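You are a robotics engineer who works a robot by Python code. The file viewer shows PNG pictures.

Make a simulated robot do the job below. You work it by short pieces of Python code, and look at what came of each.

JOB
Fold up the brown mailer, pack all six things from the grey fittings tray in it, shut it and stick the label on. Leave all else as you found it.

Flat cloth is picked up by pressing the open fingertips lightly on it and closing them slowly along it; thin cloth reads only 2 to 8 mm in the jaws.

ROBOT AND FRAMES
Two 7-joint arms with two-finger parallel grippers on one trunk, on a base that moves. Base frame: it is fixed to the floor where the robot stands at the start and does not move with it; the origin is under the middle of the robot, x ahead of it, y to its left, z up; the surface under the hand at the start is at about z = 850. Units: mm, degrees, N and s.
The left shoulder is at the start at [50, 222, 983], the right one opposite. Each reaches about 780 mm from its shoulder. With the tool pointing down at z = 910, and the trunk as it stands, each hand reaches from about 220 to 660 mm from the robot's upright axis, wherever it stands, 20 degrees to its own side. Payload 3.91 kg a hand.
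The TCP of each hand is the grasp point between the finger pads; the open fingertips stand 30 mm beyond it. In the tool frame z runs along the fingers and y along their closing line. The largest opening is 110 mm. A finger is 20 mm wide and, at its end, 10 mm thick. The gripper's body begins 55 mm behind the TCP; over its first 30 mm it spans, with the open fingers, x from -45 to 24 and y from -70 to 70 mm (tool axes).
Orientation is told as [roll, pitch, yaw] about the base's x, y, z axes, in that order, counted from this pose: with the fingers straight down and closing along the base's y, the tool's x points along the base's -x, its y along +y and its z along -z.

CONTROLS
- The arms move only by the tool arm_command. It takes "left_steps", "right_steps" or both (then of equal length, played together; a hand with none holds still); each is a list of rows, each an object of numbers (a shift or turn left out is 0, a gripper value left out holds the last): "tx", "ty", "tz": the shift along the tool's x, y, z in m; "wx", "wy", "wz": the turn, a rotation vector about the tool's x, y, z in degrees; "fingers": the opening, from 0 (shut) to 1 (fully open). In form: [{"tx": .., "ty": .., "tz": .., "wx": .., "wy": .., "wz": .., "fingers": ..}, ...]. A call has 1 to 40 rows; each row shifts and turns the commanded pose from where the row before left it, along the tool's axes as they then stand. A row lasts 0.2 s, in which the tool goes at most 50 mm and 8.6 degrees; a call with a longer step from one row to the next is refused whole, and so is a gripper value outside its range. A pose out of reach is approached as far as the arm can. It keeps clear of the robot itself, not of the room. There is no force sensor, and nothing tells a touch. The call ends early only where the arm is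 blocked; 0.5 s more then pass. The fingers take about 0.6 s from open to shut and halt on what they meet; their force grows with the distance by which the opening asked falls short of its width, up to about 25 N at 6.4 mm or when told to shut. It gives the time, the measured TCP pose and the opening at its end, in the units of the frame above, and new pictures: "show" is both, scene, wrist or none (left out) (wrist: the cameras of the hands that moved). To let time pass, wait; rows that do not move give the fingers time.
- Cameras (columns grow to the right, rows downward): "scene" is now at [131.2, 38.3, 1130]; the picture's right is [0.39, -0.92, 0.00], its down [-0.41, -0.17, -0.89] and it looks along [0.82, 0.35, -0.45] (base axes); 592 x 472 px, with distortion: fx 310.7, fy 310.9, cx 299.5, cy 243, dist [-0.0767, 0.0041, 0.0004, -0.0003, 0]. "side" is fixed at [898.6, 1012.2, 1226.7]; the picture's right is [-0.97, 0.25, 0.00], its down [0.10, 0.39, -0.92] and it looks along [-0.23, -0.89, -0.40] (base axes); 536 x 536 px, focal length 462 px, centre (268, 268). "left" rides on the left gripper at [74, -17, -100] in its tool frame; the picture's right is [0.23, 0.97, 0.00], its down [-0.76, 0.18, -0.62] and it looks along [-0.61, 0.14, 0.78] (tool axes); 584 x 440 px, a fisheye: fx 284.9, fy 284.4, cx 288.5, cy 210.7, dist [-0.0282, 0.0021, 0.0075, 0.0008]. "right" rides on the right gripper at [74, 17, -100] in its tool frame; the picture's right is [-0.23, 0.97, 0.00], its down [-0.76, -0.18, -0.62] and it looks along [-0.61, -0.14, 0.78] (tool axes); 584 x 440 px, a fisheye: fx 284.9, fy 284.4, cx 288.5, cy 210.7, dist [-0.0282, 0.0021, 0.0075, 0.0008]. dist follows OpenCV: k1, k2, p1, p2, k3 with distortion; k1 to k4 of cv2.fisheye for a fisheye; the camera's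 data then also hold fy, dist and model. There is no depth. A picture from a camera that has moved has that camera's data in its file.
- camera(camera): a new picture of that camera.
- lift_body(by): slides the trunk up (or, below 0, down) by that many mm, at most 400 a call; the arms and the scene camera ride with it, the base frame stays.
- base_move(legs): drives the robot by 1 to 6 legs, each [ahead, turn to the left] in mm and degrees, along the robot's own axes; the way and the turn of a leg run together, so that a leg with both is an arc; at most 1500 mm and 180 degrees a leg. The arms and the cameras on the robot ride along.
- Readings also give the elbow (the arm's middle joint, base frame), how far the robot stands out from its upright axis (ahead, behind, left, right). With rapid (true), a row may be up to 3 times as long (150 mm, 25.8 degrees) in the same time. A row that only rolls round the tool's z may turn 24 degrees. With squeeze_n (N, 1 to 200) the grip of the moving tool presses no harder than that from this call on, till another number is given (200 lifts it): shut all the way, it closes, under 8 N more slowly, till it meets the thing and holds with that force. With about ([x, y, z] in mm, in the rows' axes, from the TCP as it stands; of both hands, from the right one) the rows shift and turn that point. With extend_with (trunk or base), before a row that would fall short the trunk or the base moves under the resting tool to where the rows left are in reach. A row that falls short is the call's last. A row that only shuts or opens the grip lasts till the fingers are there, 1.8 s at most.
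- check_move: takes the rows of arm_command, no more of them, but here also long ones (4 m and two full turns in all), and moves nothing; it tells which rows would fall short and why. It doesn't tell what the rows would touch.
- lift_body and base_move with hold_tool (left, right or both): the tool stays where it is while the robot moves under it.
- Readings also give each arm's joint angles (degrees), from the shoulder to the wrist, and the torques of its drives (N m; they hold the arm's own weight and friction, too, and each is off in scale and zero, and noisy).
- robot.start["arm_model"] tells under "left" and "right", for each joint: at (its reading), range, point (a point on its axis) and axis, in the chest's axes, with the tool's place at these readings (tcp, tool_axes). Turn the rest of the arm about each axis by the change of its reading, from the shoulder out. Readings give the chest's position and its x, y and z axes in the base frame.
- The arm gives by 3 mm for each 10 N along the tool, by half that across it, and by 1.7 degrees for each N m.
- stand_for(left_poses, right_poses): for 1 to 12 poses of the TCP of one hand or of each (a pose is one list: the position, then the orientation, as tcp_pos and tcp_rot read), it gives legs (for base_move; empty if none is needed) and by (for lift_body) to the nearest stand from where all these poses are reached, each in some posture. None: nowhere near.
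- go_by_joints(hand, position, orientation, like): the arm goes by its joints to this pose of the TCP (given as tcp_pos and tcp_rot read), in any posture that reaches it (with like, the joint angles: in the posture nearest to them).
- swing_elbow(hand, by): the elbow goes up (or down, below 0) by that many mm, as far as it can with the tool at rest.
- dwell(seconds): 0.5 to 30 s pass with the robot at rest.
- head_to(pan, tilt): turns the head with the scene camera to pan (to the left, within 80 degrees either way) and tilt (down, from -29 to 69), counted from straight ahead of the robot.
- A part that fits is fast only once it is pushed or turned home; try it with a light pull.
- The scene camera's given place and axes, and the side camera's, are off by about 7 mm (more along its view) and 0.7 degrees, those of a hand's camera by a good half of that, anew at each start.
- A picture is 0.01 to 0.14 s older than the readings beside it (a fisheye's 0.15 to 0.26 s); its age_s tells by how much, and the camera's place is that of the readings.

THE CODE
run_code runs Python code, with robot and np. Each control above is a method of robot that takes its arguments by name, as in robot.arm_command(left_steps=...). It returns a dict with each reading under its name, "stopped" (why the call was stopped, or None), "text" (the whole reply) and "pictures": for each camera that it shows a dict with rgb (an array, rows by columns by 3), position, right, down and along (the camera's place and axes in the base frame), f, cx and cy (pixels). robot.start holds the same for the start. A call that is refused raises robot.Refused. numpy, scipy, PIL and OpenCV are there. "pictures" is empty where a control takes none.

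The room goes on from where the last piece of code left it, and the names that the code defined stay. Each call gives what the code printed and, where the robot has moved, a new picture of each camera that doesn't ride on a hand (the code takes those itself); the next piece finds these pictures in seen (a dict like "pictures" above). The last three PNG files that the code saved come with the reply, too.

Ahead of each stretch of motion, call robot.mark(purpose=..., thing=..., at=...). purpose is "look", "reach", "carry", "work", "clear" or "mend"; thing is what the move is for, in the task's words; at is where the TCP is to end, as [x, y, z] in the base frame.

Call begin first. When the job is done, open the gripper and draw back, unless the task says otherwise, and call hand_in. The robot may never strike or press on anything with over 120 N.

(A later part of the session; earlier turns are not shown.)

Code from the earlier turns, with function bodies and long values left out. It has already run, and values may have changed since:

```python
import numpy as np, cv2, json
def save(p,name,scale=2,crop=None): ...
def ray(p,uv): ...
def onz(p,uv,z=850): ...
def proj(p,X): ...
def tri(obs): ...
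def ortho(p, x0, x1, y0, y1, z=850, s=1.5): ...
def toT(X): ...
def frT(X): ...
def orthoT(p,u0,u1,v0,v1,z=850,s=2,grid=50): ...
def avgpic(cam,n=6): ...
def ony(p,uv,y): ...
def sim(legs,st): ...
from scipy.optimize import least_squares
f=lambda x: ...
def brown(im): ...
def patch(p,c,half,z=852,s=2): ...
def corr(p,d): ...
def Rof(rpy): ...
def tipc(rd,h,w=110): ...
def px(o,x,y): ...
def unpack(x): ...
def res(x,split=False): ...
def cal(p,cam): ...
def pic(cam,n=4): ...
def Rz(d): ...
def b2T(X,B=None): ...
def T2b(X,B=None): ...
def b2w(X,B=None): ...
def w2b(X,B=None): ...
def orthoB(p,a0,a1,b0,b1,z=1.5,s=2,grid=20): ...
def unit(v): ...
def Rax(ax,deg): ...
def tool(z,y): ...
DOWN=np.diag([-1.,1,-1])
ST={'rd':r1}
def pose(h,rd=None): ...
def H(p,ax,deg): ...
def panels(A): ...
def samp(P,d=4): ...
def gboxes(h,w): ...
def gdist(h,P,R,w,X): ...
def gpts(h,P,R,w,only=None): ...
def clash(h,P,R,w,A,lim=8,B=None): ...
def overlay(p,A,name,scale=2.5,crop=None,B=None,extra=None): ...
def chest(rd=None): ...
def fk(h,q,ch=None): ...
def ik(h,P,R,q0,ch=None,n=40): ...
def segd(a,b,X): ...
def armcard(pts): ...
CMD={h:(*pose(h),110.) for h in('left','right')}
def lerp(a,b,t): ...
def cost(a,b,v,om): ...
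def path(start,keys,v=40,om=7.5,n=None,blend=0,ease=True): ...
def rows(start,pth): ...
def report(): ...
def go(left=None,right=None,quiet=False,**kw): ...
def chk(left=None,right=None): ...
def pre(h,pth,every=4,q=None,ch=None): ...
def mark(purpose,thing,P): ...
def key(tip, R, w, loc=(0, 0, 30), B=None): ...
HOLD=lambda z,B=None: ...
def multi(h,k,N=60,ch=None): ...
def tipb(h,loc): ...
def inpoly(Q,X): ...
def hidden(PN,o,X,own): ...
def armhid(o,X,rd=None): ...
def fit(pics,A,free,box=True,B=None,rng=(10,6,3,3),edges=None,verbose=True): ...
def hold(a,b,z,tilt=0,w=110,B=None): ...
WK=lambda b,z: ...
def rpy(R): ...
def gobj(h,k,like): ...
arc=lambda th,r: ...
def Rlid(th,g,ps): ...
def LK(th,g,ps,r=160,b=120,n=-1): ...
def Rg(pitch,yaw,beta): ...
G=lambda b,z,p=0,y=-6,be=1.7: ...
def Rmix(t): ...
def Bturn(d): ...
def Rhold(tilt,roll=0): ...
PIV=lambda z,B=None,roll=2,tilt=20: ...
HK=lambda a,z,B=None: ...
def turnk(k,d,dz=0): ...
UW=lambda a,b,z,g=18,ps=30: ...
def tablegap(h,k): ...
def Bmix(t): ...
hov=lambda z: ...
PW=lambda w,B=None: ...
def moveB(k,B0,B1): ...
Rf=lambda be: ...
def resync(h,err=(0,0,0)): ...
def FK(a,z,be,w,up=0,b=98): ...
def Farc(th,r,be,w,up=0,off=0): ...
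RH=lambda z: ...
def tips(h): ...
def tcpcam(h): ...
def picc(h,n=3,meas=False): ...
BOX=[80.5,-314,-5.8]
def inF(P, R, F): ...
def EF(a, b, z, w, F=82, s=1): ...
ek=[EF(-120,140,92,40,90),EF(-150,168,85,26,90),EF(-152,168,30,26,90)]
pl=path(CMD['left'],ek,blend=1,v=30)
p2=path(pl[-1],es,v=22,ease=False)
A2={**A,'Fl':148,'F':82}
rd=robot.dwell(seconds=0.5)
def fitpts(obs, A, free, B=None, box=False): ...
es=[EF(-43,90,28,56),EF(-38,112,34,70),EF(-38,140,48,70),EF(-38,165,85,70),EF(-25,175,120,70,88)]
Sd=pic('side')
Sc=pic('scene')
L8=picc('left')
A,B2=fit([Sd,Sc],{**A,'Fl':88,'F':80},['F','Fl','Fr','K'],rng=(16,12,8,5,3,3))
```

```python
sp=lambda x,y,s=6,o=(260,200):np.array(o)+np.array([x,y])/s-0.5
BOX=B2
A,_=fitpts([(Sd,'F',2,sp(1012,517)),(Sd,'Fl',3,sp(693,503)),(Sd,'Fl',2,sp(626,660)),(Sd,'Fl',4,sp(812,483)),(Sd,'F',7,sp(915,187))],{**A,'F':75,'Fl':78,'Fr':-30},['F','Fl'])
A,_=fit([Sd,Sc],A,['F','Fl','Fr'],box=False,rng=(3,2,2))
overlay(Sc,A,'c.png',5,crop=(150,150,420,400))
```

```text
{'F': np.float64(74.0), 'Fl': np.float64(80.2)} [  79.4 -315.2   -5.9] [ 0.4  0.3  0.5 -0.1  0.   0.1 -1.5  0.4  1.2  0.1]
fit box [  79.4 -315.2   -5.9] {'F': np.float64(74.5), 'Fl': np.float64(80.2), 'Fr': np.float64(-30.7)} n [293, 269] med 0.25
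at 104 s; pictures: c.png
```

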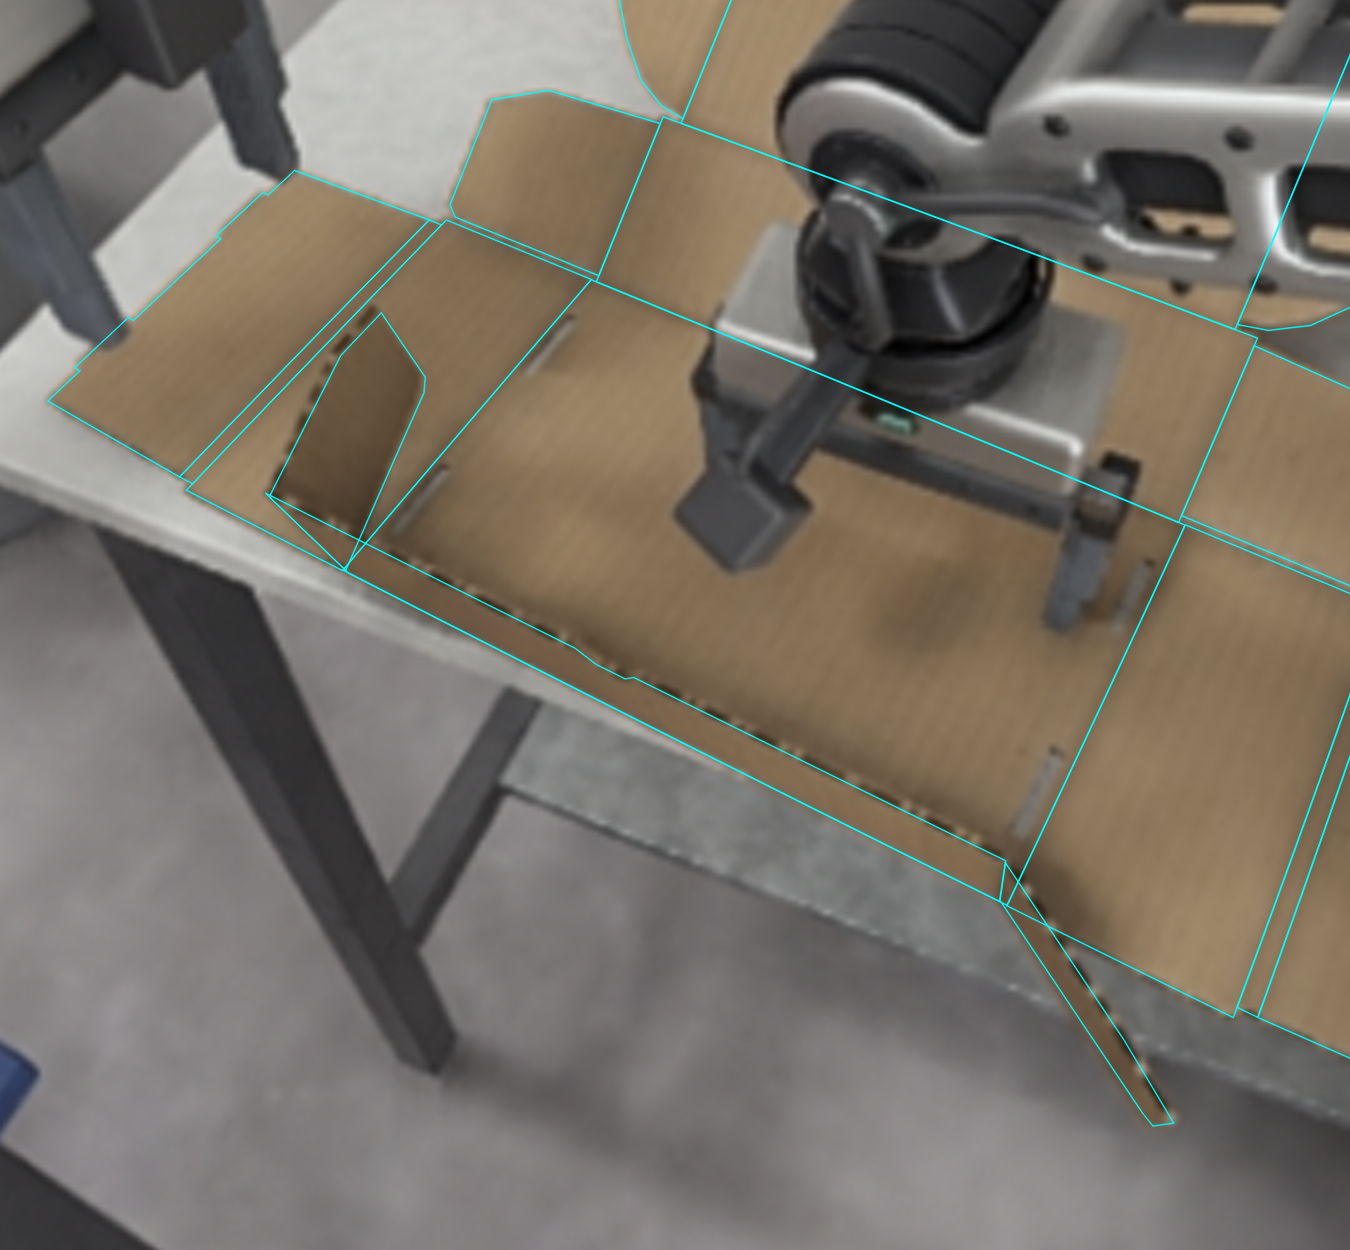

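```python
A={**A,'K':38.4,'L':0}
def pushed(h,k,A,pn,an,start,step=1,stop=185):
    e=start
    while e<stop:
        if min(gdist(h,*k,b2T(samp(panels({**A,an:e})[pn],6))).values())>1.2: break
        e+=step
    return e
def Kpt(r,b,n,K): return np.array([82.3,b,1])+Rax((0,-1,0),K)@np.array([r,0,n])
def Rb(be,s=1,pitch=0): return Rax((0,1,0),-pitch)@Rax((1,0,0),-s*be)@DOWN
def backear(s,K):
    lead=(0,-s*10.5,30)
    ap=[key((110,s*235,75),Rb(45,s),0,lead),key((124,s*212,22),Rb(50,s),0,lead)]
    sw=[key((124,s*199,21),Rb(50,s),0,lead),key((122,s*186,30),Rb(49,s),0,lead)]
    sw+=[key(Kpt(r,s*b,n,K),Rb(be,s),0) for r,b,n,be in((46,172,26,44),(42,150,44,36),(40,126,54,28),(40,102,52,22),(40,86,41,18),(40,80,27,15))]
    return ap,sw
ap,sw=backear(1,A['K'])
pl=path(CMD['left'],ap,blend=1,v=35,om=8); p2=path(pl[-1],sw,v=18,om=6,ease=False)
print([clash('left',*k,A,8) for k in pl],[round(gpts('left',*k)[:,2].min()-850) for k in pl[-3:]+p2[:3]])
e=0
for k in p2:
    e=pushed('left',k,A,'Kl','Kl',e); print(e,clash('left',*k,{**A,'Kl':e},8),round(min(gdist('right',*CMD['right'],gpts('left',*k)).values())))
pre('left',pl+p2,3); print(chk(left=pl+p2))
```

```text
[[], [], [], [], [], [], [], [], [], [], [], [], [], [], []] [47, 21, 6, 7, 18, 30]
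4 ['Kl/tip-:2'] 187
18 ['Kl/tip-:2'] 171
31 ['Kl/tip-:2'] 157
46 ['Kl/tip-:2'] 143
63 ['Kl/tip-:2'] 127
79 ['Kl/tip-:2'] 111
94 ['Kl/tip-:1'] 89
110 ['Kl/tip-:1'] 68
126 ['Kl/tip-:2'] 47
142 ['Kl/tip-:2'] 32
159 ['Kl/tip-:2'] 31
0 [  41. -131.  998.] q [  46.   70.  -42.  115.   81. -100.  -55.] e 0.1 elb [-199.   29. 1136.] card 561
3 [  84. -114.  983.] q [ 59.  65. -55.  94.  90. -99. -47.] e 0.1 elb [-164.   16. 1140.] card 588
6 [127. -98. 969.] q [ 67.  57. -65.  69. 100. -98. -41.] e 0.1 elb [-125.   -5. 1143.] card 624
9 [171. -81. 954.] q [ 74.  45. -75.  37. 112. -99. -39.] e 0.2 elb [ -75.  -46. 1147.] card 621
11 [201. -74. 936.] q [  77.   28.  -86.    4.  125. -104.  -45.] e 14.2 elb [ -41.  -91. 1143.] card 599
12 [216. -71. 926.] q [  75.   31.  -88.    4.  132. -100.  -36.] e 28.1 elb [ -53.  -75. 1139.] card 609
13 [224. -81. 899.] q [ 72.  30. -87.   4. 135. -97. -36.] e 37.8 elb [ -54.  -79. 1124.] card 605
14 [227. -87. 883.] q [ 70.  30. -87.   4. 137. -96. -36.] e 42.9 elb [ -55.  -82. 1116.] card 603
15 [ 225. -104.  885.] q [ 70.  28. -88.   4. 137. -96. -35.] e 34.7 elb [ -51.  -88. 1116.] card 599
16 [ 219. -116.  896.] q [ 71.  26. -89.   4. 138. -98. -35.] e 21.8 elb [ -44.  -96. 1120.] card 593
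17 [ 210. -125.  909.] q [ 72.  29. -88.   8. 135. -97. -32.] e 6.4 elb [ -31. -118. 1122.] card 575
18 [ 201. -134.  922.] q [ 73.  39. -87.  29. 132. -90. -22.] e 0.0 elb [ -55.  -74. 1134.] card 609
21 [ 176. -176.  942.] q [ 82.  51. -95.  67. 121. -74.   1.] e 0.0 elb [ -90.  -27. 1172.] card 575
24 [ 176. -227.  937.] q [  87.   46. -101.   77.  109.  -69.   19.] e 0.0 elb [ -69.  -45. 1187.] card 489
25 [ 185. -238.  926.] q [  86.   42. -103.   75.  106.  -69.   21.] e 0.0 elb [ -57.  -59. 1185.] card 467
left hand would fall short: row 12, 13, 14, 15 (row 12: the arm is stretched; short by 20.0 mm and 8.0 degrees; another posture of the arm reaches the last pose; with extend_with the robot looks for a place from which the rows are in reach)
at 104 s; pictures: scene, side
```

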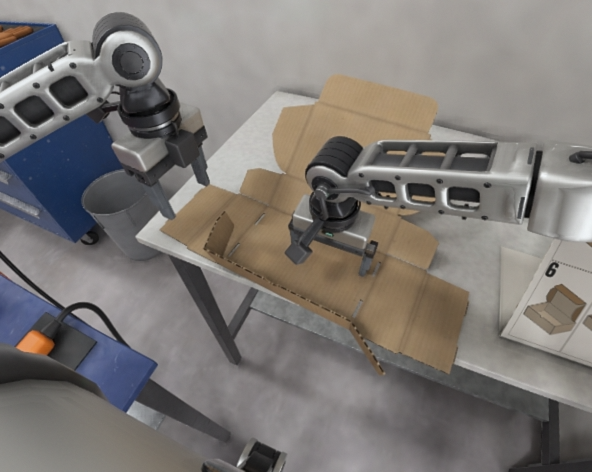

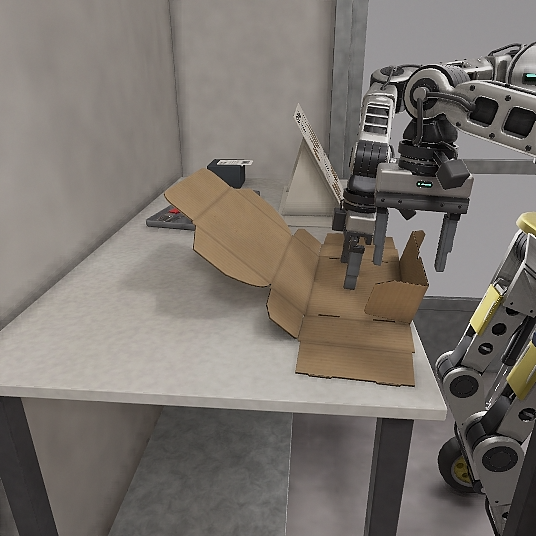

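```python
def backear(s,K,p0=28):
    lead=(0,-s*10.5,30)
    ap=[key((105,s*235,75),Rb(42,s,p0),0,lead),key((123,s*213,24),Rb(50,s,p0),0,lead)]
    sw=[key((123,s*199,24),Rb(50,s,p0),0,lead),key((119,s*186,33),Rb(49,s,p0),0,lead)]
    sw+=[key(Kpt(r,s*b,n,K),Rb(be,s,p),0) for r,b,n,be,p in((46,172,26,44,p0-4),(42,150,44,36,p0*.7),(40,126,54,28,p0*.5),(40,102,52,22,p0*.3),(40,86,41,18,3),(40,80,26,15,2))]
    return ap,sw
ap,sw=backear(1,A['K'])
pl=path(CMD['left'],ap,blend=1,v=35,om=8); p2=path(pl[-1],sw,v=18,om=6,ease=False)
print([clash('left',*k,A,8) for k in pl],[round(gpts('left',*k)[:,2].min()-850) for k in pl[-3:]+p2[:3]])
e=0
for k in p2:
    e=pushed('left',k,A,'Kl','Kl',e); print(e,clash('left',*k,{**A,'Kl':e},8),round(min(gdist('right',*CMD['right'],gpts('left',*k)).values())))
pre('left',pl+p2,3); print(chk(left=pl+p2))
```

```text
[[], [], [], [], [], [], [], [], [], [], [], [], [], []] [45, 19, 4, 6, 15, 26]
2 ['Kl/tip-:1'] 189
16 ['Kl/tip-:2'] 174
29 ['Kl/tip-:2'] 160
41 ['Kl/tip-:1'] 147
56 ['Kl/tip-:1'] 133
72 ['Kl/tip-:2'] 116
86 ['Kl/tip-:1'] 96
100 ['Kl/tip-:1'] 76
116 ['Kl/tip-:2'] 55
129 ['Kl/tip-:1'] 37
143 ['Kl/tip-:0'] 26
160 ['Kl/tip-:2'] 28
0 [  41. -130.  998.] q [ 44.  70. -39. 115.  81. -99. -56.] e 0.1 elb [-203.   30. 1134.] card 565
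3 [  85. -112.  982.] q [ 46.  67. -40.  97.  89. -94. -51.] e 0.0 elb [-188.   21. 1123.] card 609
6 [129. -94. 966.] q [ 47.  61. -39.  78.  97. -90. -46.] e 0.0 elb [-167.    8. 1108.] card 624
9 [174. -78. 946.] q [ 49.  53. -37.  57. 102. -87. -42.] e 0.0 elb [-139.  -14. 1092.] card 624
12 [216. -80. 899.] q [ 64.  34. -39.   8. 104. -91. -57.] e 0.6 elb [ -54.  -88. 1106.] card 598
13 [221. -86. 884.] q [ 65.  31. -39.   4. 104. -90. -61.] e 9.5 elb [ -58.  -90. 1096.] card 597
15 [ 213. -113.  895.] q [ 51.  39. -35.  34. 107. -85. -44.] e 0.1 elb [ -94.  -65. 1068.] card 612
18 [ 186. -141.  925.] q [ 43.  50. -36.  66. 103. -77. -19.] e 0.0 elb [-143.  -25. 1067.] card 624
21 [ 167. -183.  944.] q [ 47.  53. -44.  84.  90. -77.   7.] e 0.0 elb [-143.  -16. 1085.] card 570
24 [ 175. -229.  936.] q [ 58.  43. -55.  80.  81. -87.  22.] e 0.0 elb [ -91.  -53. 1092.] card 487
25 [ 184. -238.  925.] q [ 60.  40. -58.  77.  78. -87.  23.] e 0.0 elb [ -78.  -67. 1091.] card 468
left hand would fall short: row 14 (row 14: the arm is stretched; short by 18.0 mm and 2.0 degrees; another posture of the arm reaches the last pose; with extend_with the robot looks for a place from which the rows are in reach)
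at 104 s; pictures: scene, side
```

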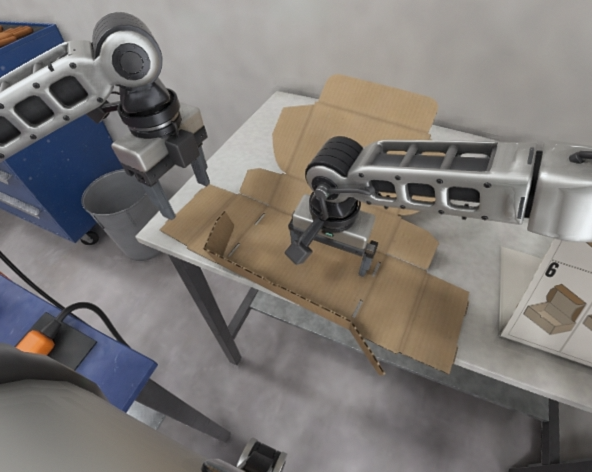

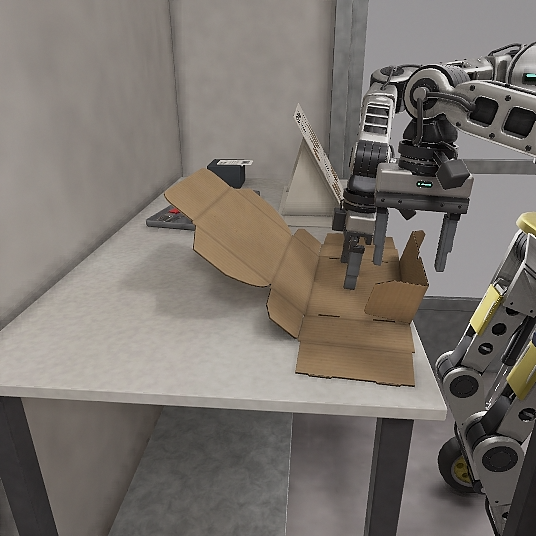

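```python
import inspect
S=pic('scene'); sd=pic('side'); Lp=picc('left')
overlay(S,A,'s.png',2); overlay(sd,None,'sd.png',2); overlay(Lp,A,'l.png',2)
```

```text
at 104 s; pictures: s.png, sd.png, l.png
```

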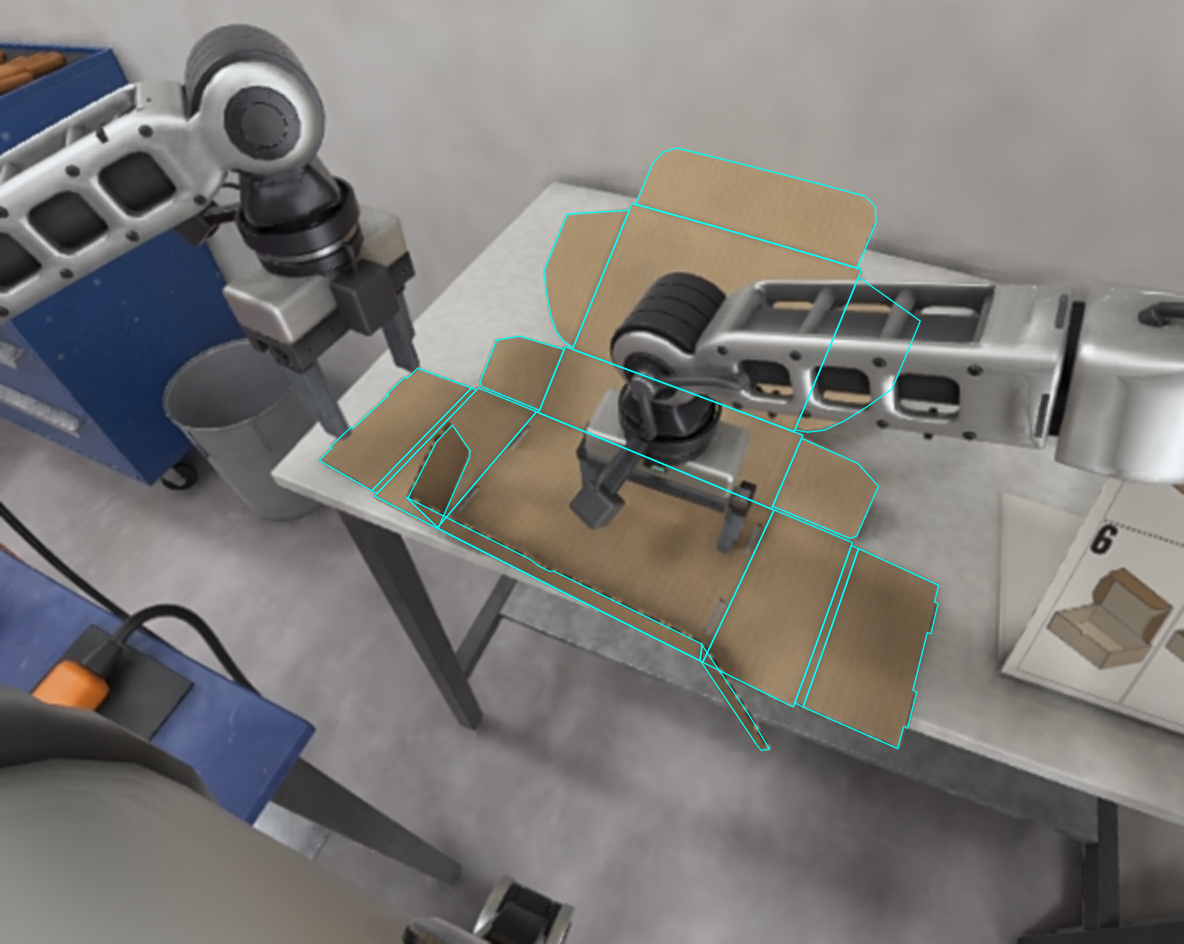

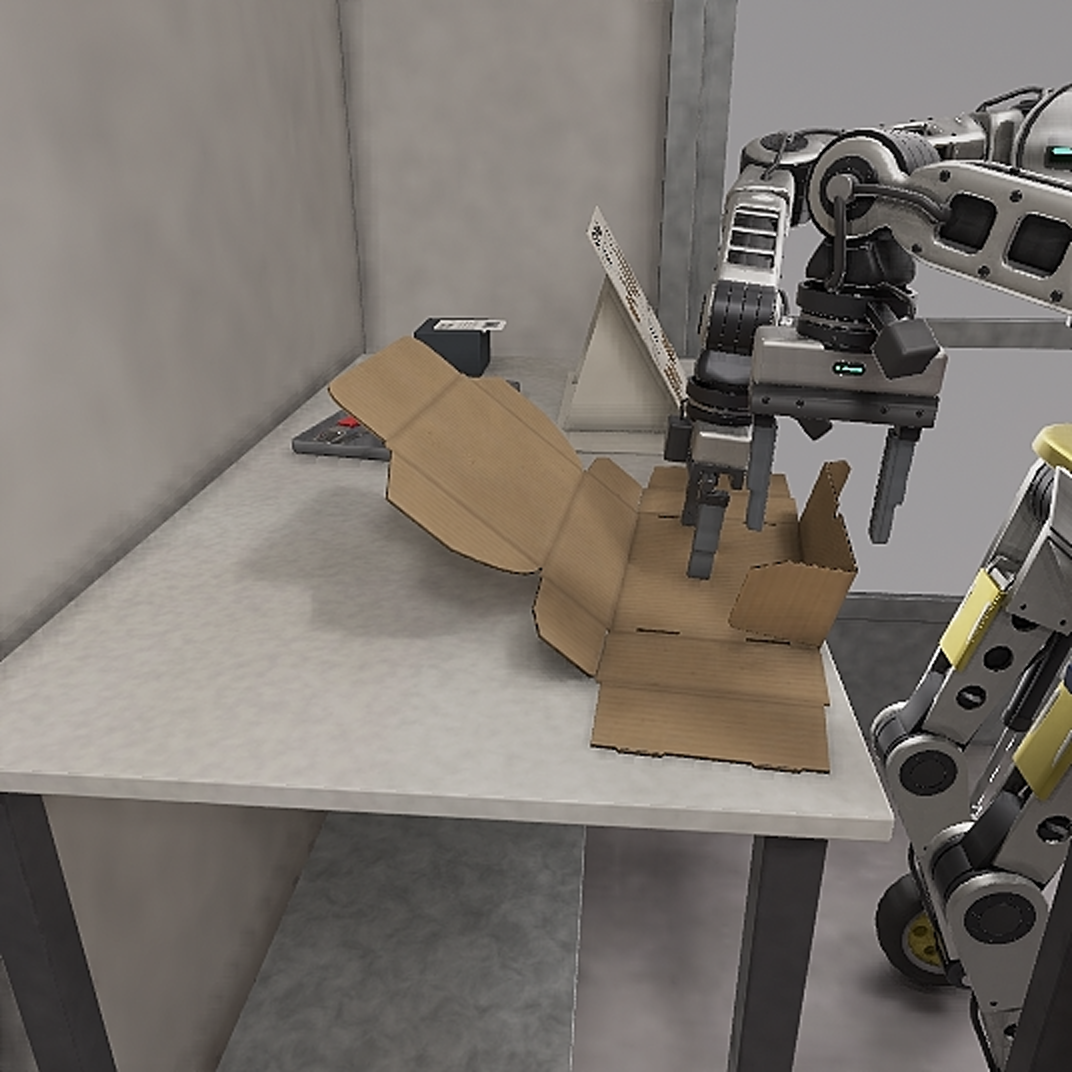

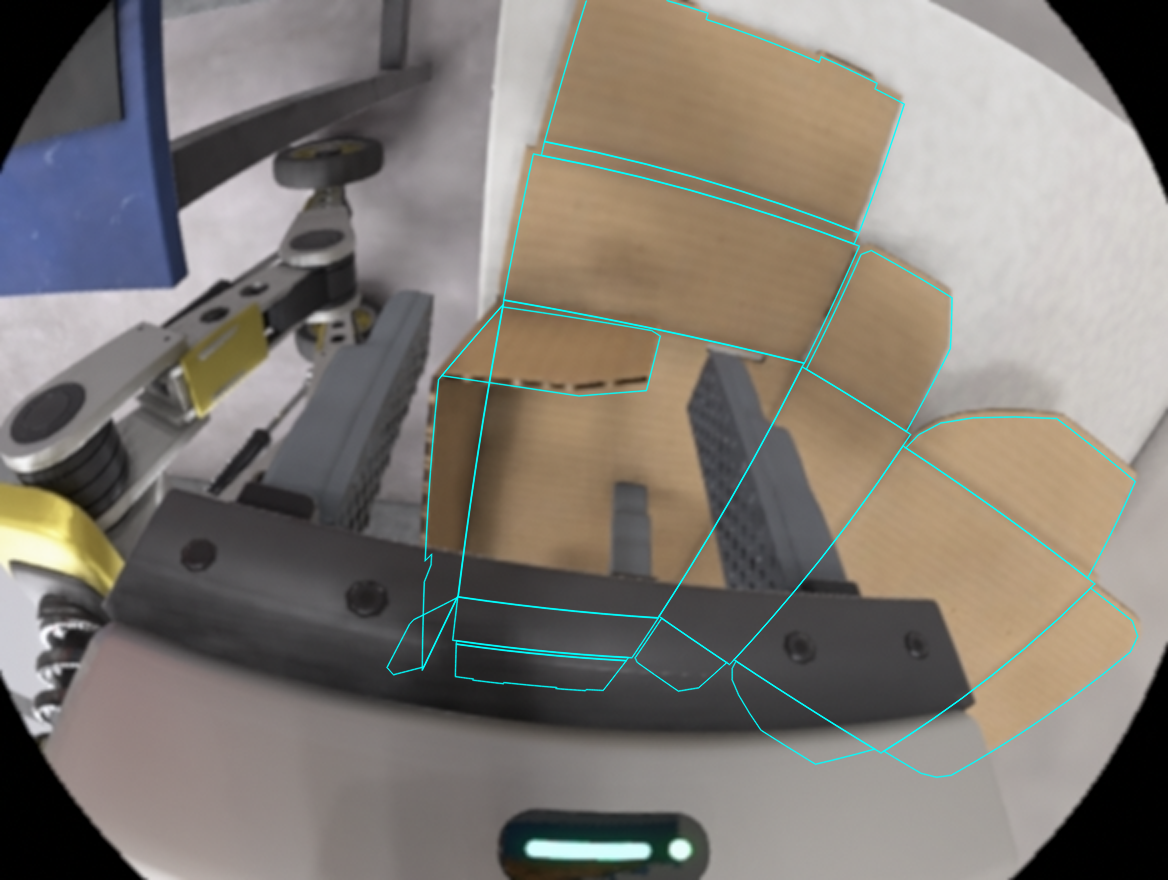

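```python
for p0 in (36,42,48):
    ap,sw=backear(1,A['K'],p0=p0)
    pl=path(CMD['left'],ap,blend=1,v=35,om=8); p2=path(pl[-1],sw,v=18,om=6,ease=False)
    print(p0,len(pl),len(p2),chk(left=pl+p2))
    e=0
    for i,k in enumerate(pl+p2):
        if i>=len(pl)-2:
            e=pushed('left',k,A,'Kl','Kl',e)
            print(i,T2b(k[0]).round(),'tg',tablegap('left',k),'ear',e,clash('left',*k,{**A,'Kl':e},5))
```

```text
36 14 12 left hand would fall short: row 14 (row 14: the arm is stretched; short by 7.0 mm and 1.0 degrees; another posture of the arm reaches the last pose; with extend_with the robot looks for a place from which the rows are in reach)
12 [111. 248.  48.] tg 19.3 ear 0 []
13 [116. 243.  33.] tg 1.8 ear 0 []
14 [116. 226.  35.] tg 3.8 ear 2 ['Kl/tip-:2']
15 [110. 213.  45.] tg 15.5 ear 17 ['Kl/tip-:2']
16 [101. 204.  56.] tg 26.5 ear 30 ['Kl/tip-:2']
17 [ 92. 194.  67.] tg 36.8 ear 43 ['Kl/tip-:2']
18 [ 85. 181.  75.] tg 44.2 ear 59 ['Kl/tip-:2']
19 [ 78. 168.  84.] tg 51.4 ear 75 ['Kl/tip-:2']
20 [ 75. 153.  89.] tg 56.0 ear 89 ['Kl/tip-:1']
21 [ 72. 138.  93.] tg 60.2 ear 103 ['Kl/tip-:2']
22 [ 75. 122.  94.] tg 60.4 ear 118 ['Kl/tip-:2']
23 [ 80. 107.  92.] tg 58.4 ear 131 ['Kl/tip-:1']
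24 [86. 96. 87.] tg 54.2 ear 143 ['Kl/tip-:1']
25 [96. 88. 75.] tg 43.0 ear 160 ['Kl/tip-:2']
42 14 13 every row is in reach
12 [110. 248.  47.] tg 14.4 ear 0 []
13 [115. 243.  32.] tg 0.0 ear 0 []
14 [115. 226.  34.] tg 0.0 ear 2 ['Kl/tip-:2']
15 [109. 214.  44.] tg 10.7 ear 16 ['Kl/tip-:2']
16 [100. 204.  54.] tg 25.8 ear 29 ['Kl/tip-:2']
17 [ 91. 195.  65.] tg 35.7 ear 42 ['Kl/tip-:2']
18 [ 84. 183.  73.] tg 42.7 ear 55 ['Kl/tip-:1']
19 [ 78. 171.  81.] tg 49.1 ear 71 ['Kl/tip-:2']
20 [ 74. 158.  86.] tg 53.9 ear 84 ['Kl/tip-:1']
21 [ 72. 145.  91.] tg 58.2 ear 97 ['Kl/tip-:2']
22 [ 72. 130.  93.] tg 59.9 ear 110 ['Kl/tip-:2']
23 [ 75. 116.  94.] tg 60.3 ear 122 ['Kl/tip-:1']
24 [ 80. 105.  90.] tg 57.4 ear 133 ['Kl/tip-:1']
25 [87. 95. 87.] tg 54.1 ear 143 ['Kl/tip-:1']
26 [96. 88. 75.] tg 43.0 ear 160 ['Kl/tip-:2']
48 14 14 every row is in reach
12 [109. 248.  46.] tg 1.3 ear 0 []
13 [115. 243.  32.] tg 0.0 ear 0 []
14 [114. 227.  33.] tg 0.0 ear 3 ['Kl/tip-:2', 'Il/cam:-0']
15 [109. 214.  43.] tg 0.0 ear 16 ['Kl/tip-:1', 'Il/cam:-1']
16 [ 99. 205.  53.] tg 12.5 ear 29 ['Kl/tip-:1']
17 [ 90. 195.  63.] tg 27.8 ear 42 ['Kl/tip-:3']
18 [ 83. 185.  71.] tg 41.6 ear 53 ['Kl/tip-:1']
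19 [ 78. 174.  78.] tg 47.2 ear 67 ['Kl/tip-:2']
20 [ 74. 163.  84.] tg 52.1 ear 80 ['Kl/tip-:2']
21 [ 71. 150.  88.] tg 56.0 ear 92 ['Kl/tip-:2']
22 [ 70. 138.  92.] tg 59.4 ear 103 ['Kl/tip-:2']
23 [ 72. 124.  93.] tg 59.7 ear 115 ['Kl/tip-:2']
24 [ 75. 112.  93.] tg 59.6 ear 125 ['Kl/tip-:1']
25 [ 81. 104.  90.] tg 56.7 ear 135 ['Kl/tip-:2']
26 [87. 95. 86.] tg 54.1 ear 143 ['Kl/tip-:1']
27 [96. 88. 75.] tg 43.0 ear 160 ['Kl/tip-:2']
at 104 s; pictures: scene, side
```

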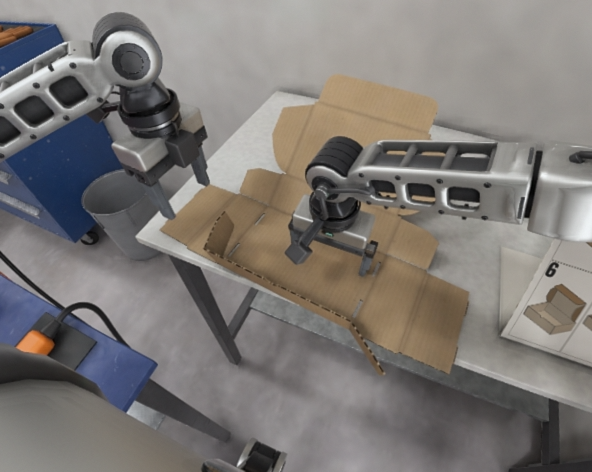

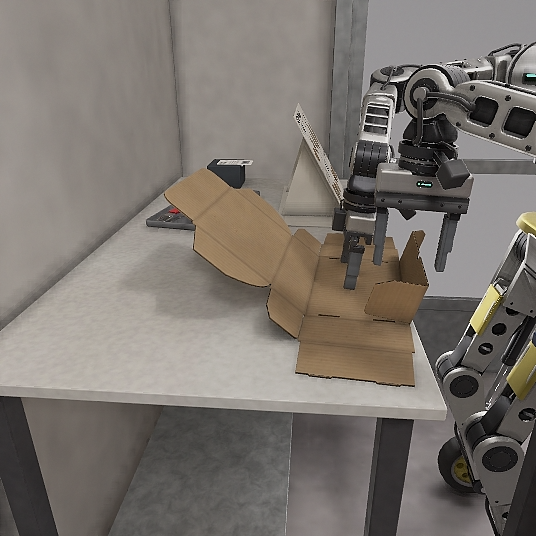

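```python
def backear(s,K,p0=34,be0=44):
    lead=(0,-s*10.5,30)
    ap=[key((105,s*235,75),Rb(be0-6,s,p0),0,lead),key(Kpt(49,s*213,-8,K),Rb(be0,s,p0),0,lead)]
    sw=[key(Kpt(49,s*199,-8,K),Rb(be0,s,p0),0,lead),key(Kpt(49,s*186,4,K),Rb(be0,s,p0),0,lead)]
    sw+=[key(Kpt(r,s*b,n,K),Rb(be,s,p),0) for r,b,n,be,p in((46,172,28,be0-3,p0-4),(42,150,44,36,p0*.7),(40,126,54,28,p0*.5),(40,102,52,22,p0*.3),(40,86,41,18,3),(40,80,26,15,2))]
    return ap,sw
ap,sw=backear(1,A['K'])
pl=path(CMD['left'],ap,blend=1,v=35,om=8); p2=path(pl[-1],sw,v=18,om=6,ease=False)
print(len(pl),len(p2),chk(left=pl+p2))
e=0
for i,k in enumerate(pl+p2):
    if i>=len(pl)-2: e=pushed('left',k,A,'Kl','Kl',e)
    print(i,T2b(k[0]).round(),'tg',tablegap('left',k),'ear',e,clash('left',*k,{**A,'Kl':e},7), round(min(gdist('right',*CMD['right'],gpts('left',*k)).values())))
pre('left',pl+p2)
```

```text
14 12 every row is in reach
0 [-58. 180. 148.] tg 116.4 ear 0 [] 129
1 [-44. 187. 143.] tg 111.2 ear 0 [] 141
2 [-30. 195. 137.] tg 105.7 ear 0 [] 146
3 [-16. 202. 132.] tg 99.1 ear 0 [] 147
4 [ -3. 209. 127.] tg 92.7 ear 0 [] 148
5 [ 11. 217. 122.] tg 86.6 ear 0 [] 153
6 [ 25. 224. 116.] tg 80.8 ear 0 [] 158
7 [ 38. 231. 111.] tg 75.4 ear 0 [] 164
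8 [ 52. 239. 106.] tg 70.5 ear 0 [] 172
9 [ 67. 245.  97.] tg 62.7 ear 0 [] 182
10 [ 83. 250.  87.] tg 54.5 ear 0 [] 194
11 [ 98. 256.  78.] tg 46.8 ear 0 [] 204
12 [111. 247.  52.] tg 21.5 ear 0 [] 199
13 [118. 241.  37.] tg 7.2 ear 0 [] 196
14 [117. 225.  38.] tg 8.6 ear 2 ['Kl/tip-:1'] 180
15 [109. 213.  48.] tg 17.7 ear 18 ['Kl/tip-:2'] 168
16 [101. 204.  58.] tg 27.7 ear 31 ['Kl/tip-:2'] 156
17 [ 92. 194.  69.] tg 37.8 ear 44 ['Kl/tip-:2'] 145
18 [ 85. 181.  77.] tg 45.0 ear 58 ['Kl/tip-:1'] 129
19 [ 78. 168.  84.] tg 51.5 ear 75 ['Kl/tip-:2'] 112
20 [ 75. 153.  89.] tg 56.0 ear 89 ['Kl/tip-:2'] 92
21 [ 73. 138.  94.] tg 60.3 ear 103 ['Kl/tip-:2'] 73
22 [ 75. 122.  94.] tg 60.5 ear 118 ['Kl/tip-:2'] 52
23 [ 80. 107.  92.] tg 58.5 ear 131 ['Kl/tip-:1'] 34
24 [87. 95. 86.] tg 54.1 ear 143 ['Kl/tip-:0'] 26
25 [96. 88. 75.] tg 43.0 ear 160 ['Kl/tip-:2'] 28
0 [  41. -130.  998.] q [ 43.  71. -39. 116.  81. -99. -56.] e 0.1 elb [-204.   30. 1134.] card 565
4 [  98. -107.  977.] q [ 42.  66. -36.  93.  91. -90. -49.] e 0.0 elb [-191.   20. 1115.] card 624
8 [156. -83. 956.] q [ 41.  58. -31.  72.  98. -84. -42.] e 0.0 elb [-169.    1. 1089.] card 624
12 [215. -81. 902.] q [ 47.  43. -29.  41. 103. -80. -45.] e 0.1 elb [-116.  -48. 1063.] card 620
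16 [ 200. -123.  908.] q [ 39.  46. -28.  59. 103. -75. -33.] e 0.0 elb [-144.  -36. 1049.] card 624
20 [ 170. -170.  939.] q [ 40.  53. -36.  83.  92. -74.  -1.] e 0.0 elb [-159.  -14. 1070.] card 594
24 [ 175. -229.  936.] q [ 56.  42. -52.  80.  79. -89.  22.] e 0.0 elb [ -92.  -57. 1085.] card 487
25 [ 184. -238.  925.] q [ 58.  39. -55.  77.  76. -89.  22.] e 0.0 elb [ -79.  -70. 1085.] card 468
at 104 s; pictures: scene, side
```

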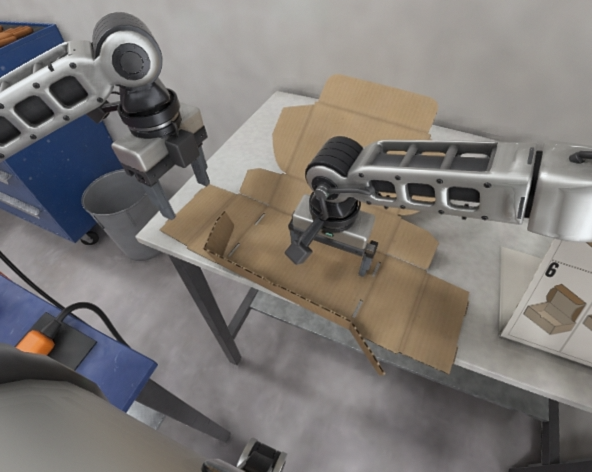

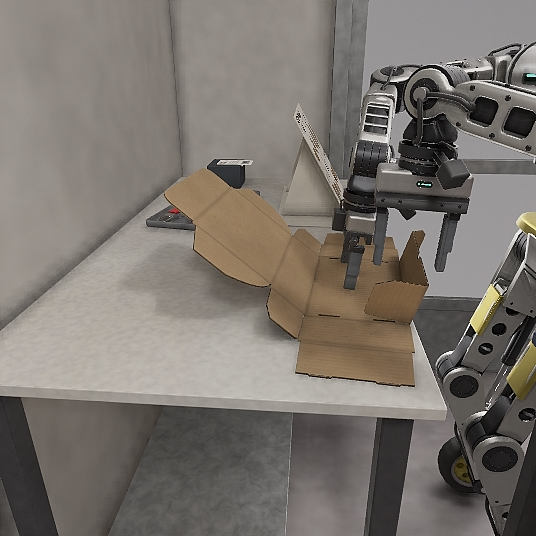

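```python
mark('reach','left back ear of the mailer',pl[-1][0])
go(left=pl)
S=pic('scene'); sd=pic('side'); Lp=picc('left')
a_,b_=fit([S,sd,Lp],A,['K','F','Fl'],rng=(4,3,2))
X=tips('left'); print(T2b(X).round(1))
overlay(S,a_,'s.png',3,crop=(100,80,400,320),B=b_,extra=X); overlay(sd,a_,'sd.png',4,crop=(170,180,460,420),B=b_,extra=X); overlay(Lp,a_,'l.png',2,B=b_)
```

```text
left P [223.4 -89.2 887.7] err [ 2.2 -2.1  0.7] [ 0.1 -0.   0. ] w 0.2 q [ 50.  38. -28.  31. 100. -82. -51.] elb [ -94.  -67. 1063.] card 612 tq [12.82, 8.12, 3.09, 3.44, 1.11, 0.01, 0.02]
right P [  95.  -359.7  883.4] err [5.  1.8 7.5] [-0.  -0.5 -0.2] w 109.5 q [  85.   -9. -110.   70.  -95.   69.  -96.] elb [  10. -623. 1171.] card 199 tq [6.71, -1.02, 2.54, 1.62, 0.78, -0.48, 0.03]
t 107.2 chest [-332.9 -470.3 1204.2] stopped None
fit box [  79.  -314.8   -5.9] {'K': np.float64(38.7), 'F': np.float64(76.2), 'Fl': np.float64(78.8)} n [277, 161, 120] med 0.41
[[139.8 217.4  26.4]
 [123.2 217.4  15.2]
 [119.7 211.   20.4]
 [136.3 210.9  31.6]
 [141.2 220.   24.4]
 [124.6 220.   13.2]
 [128.1 226.4   8. ]
 [144.7 226.4  19.2]]
at 107 s; pictures: scene, side, s.png, sd.png, l.png
```

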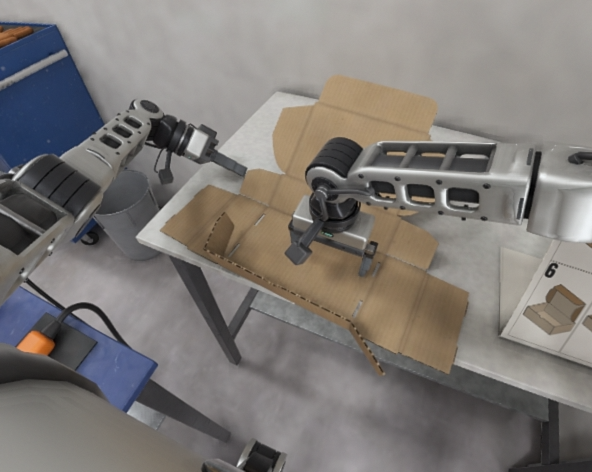

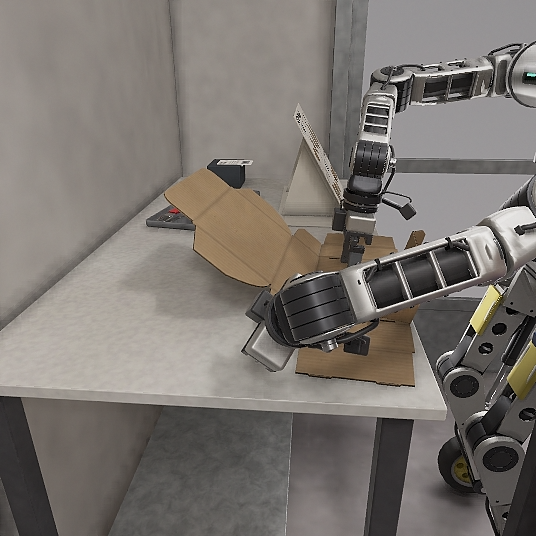

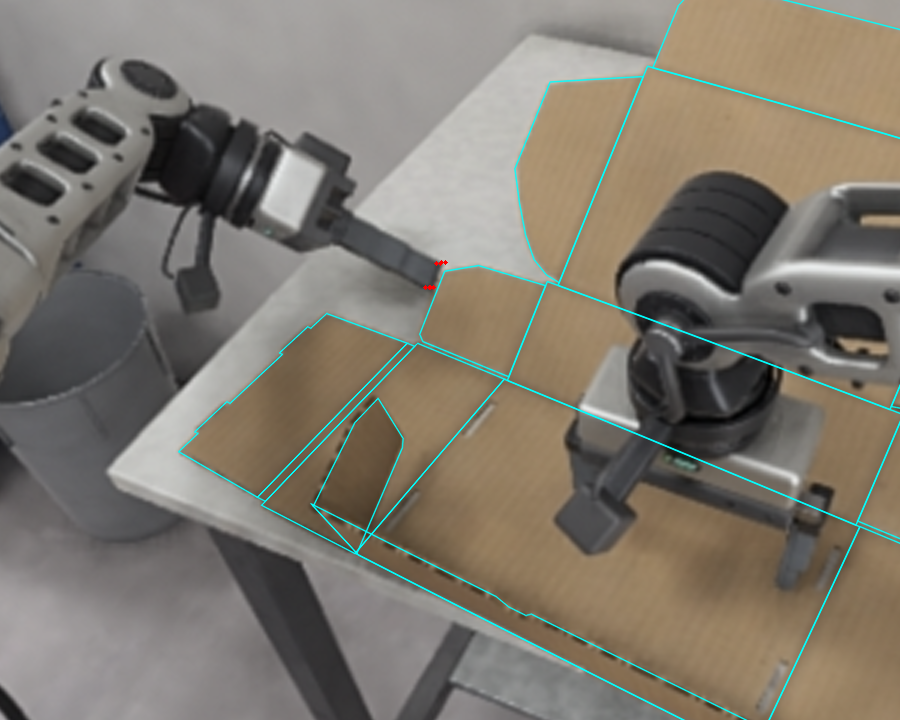

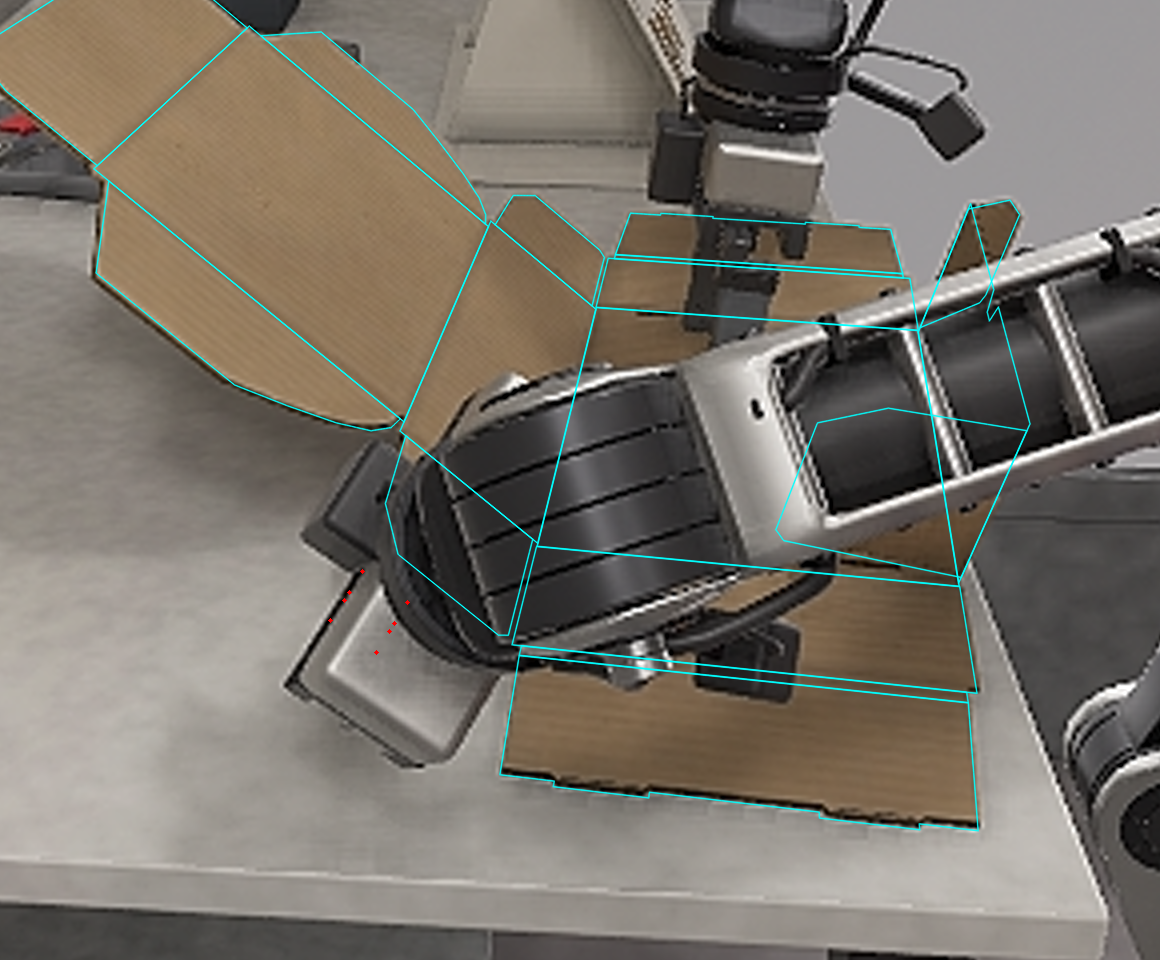

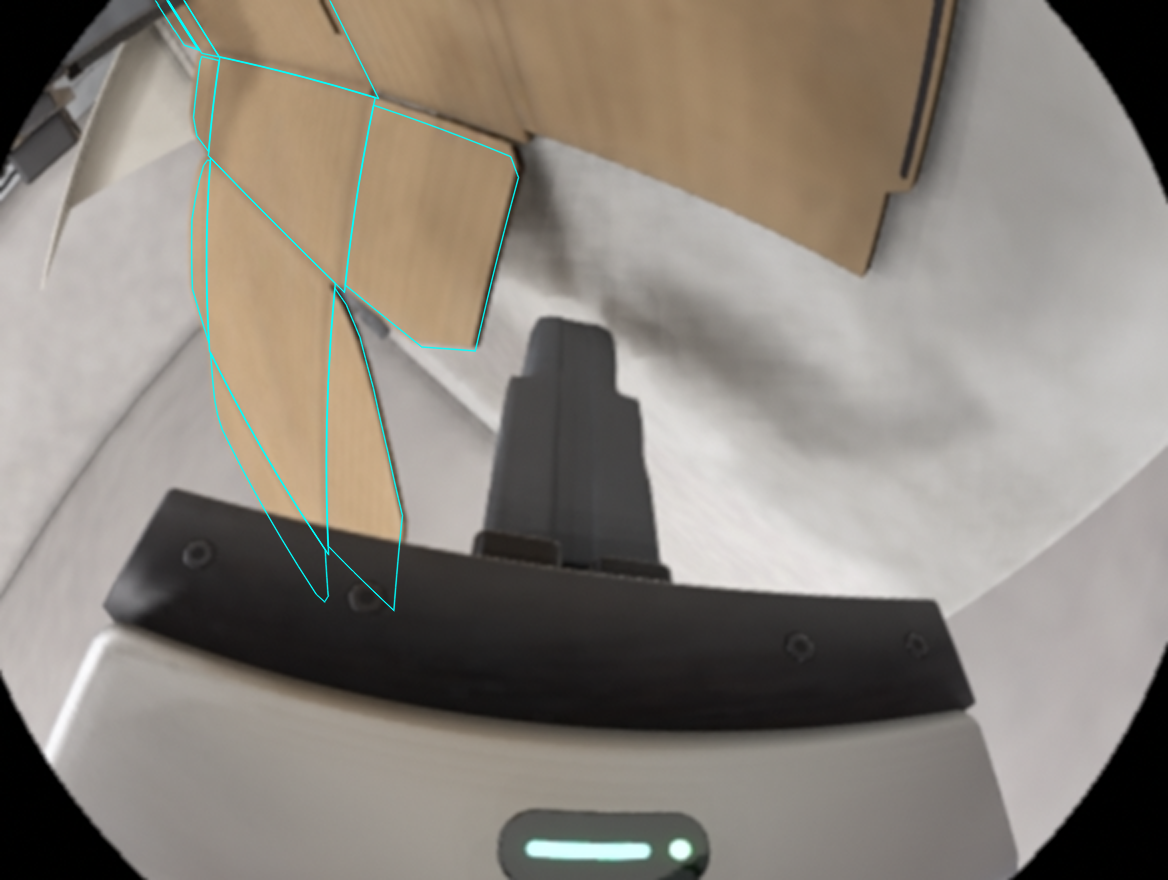

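```python
mark('work','left back ear of the mailer',p2[-1][0])
go(left=p2)
S=pic('scene'); sd=pic('side'); Lp=picc('left')
a_,b_=fit([S,sd,Lp],{**A,'Kl':155,'K':36},['K','Kl','L'],rng=(8,5,3,2))
X=tips('left'); print(T2b(X).round(1))
overlay(S,a_,'s.png',3,crop=(100,80,400,320),B=b_,extra=X); overlay(sd,a_,'sd.png',4,crop=(170,180,460,420),B=b_,extra=X); overlay(Lp,a_,'l.png',2,B=b_)
```

```text
left P [ 188.8 -239.8  926.3] err [ 4.4 -2.1  1.1] [-0.2  0.1 -0.2] w 0.2 q [ 56.  37. -50.  76.  73. -92.  21.] elb [ -79.  -77. 1076.] card 467 tq [13.45, 3.65, 4.93, 3.01, 0.4, 0.15, 0.01]
right P [  94.9 -359.7  883.4] err [4.9 1.9 7.5] [ 0.1 -0.3 -0.4] w 109.4 q [  85.   -9. -110.   71.  -95.   69.  -96.] elb [  10. -623. 1171.] card 198 tq [6.62, -0.81, 2.41, 1.58, 0.68, -0.58, 0.01]
t 109.9 chest [-331.9 -470.1 1204.1] stopped None
fit box [  79.1 -315.4   -5.9] {'K': np.float64(39.3), 'Kl': np.float64(157.5), 'L': np.float64(-3.5)} n [221, 245, 35] med 0.47
[[112.   76.5  48.2]
 [ 92.   76.6  47.5]
 [ 91.9  67.9  49.9]
 [111.9  67.8  50.5]
 [112.1  79.9  47.2]
 [ 92.1  79.9  46.6]
 [ 92.2  88.6  44.2]
 [112.2  88.6  44.9]]
at 110 s; pictures: scene, side, s.png, sd.png, l.png
```

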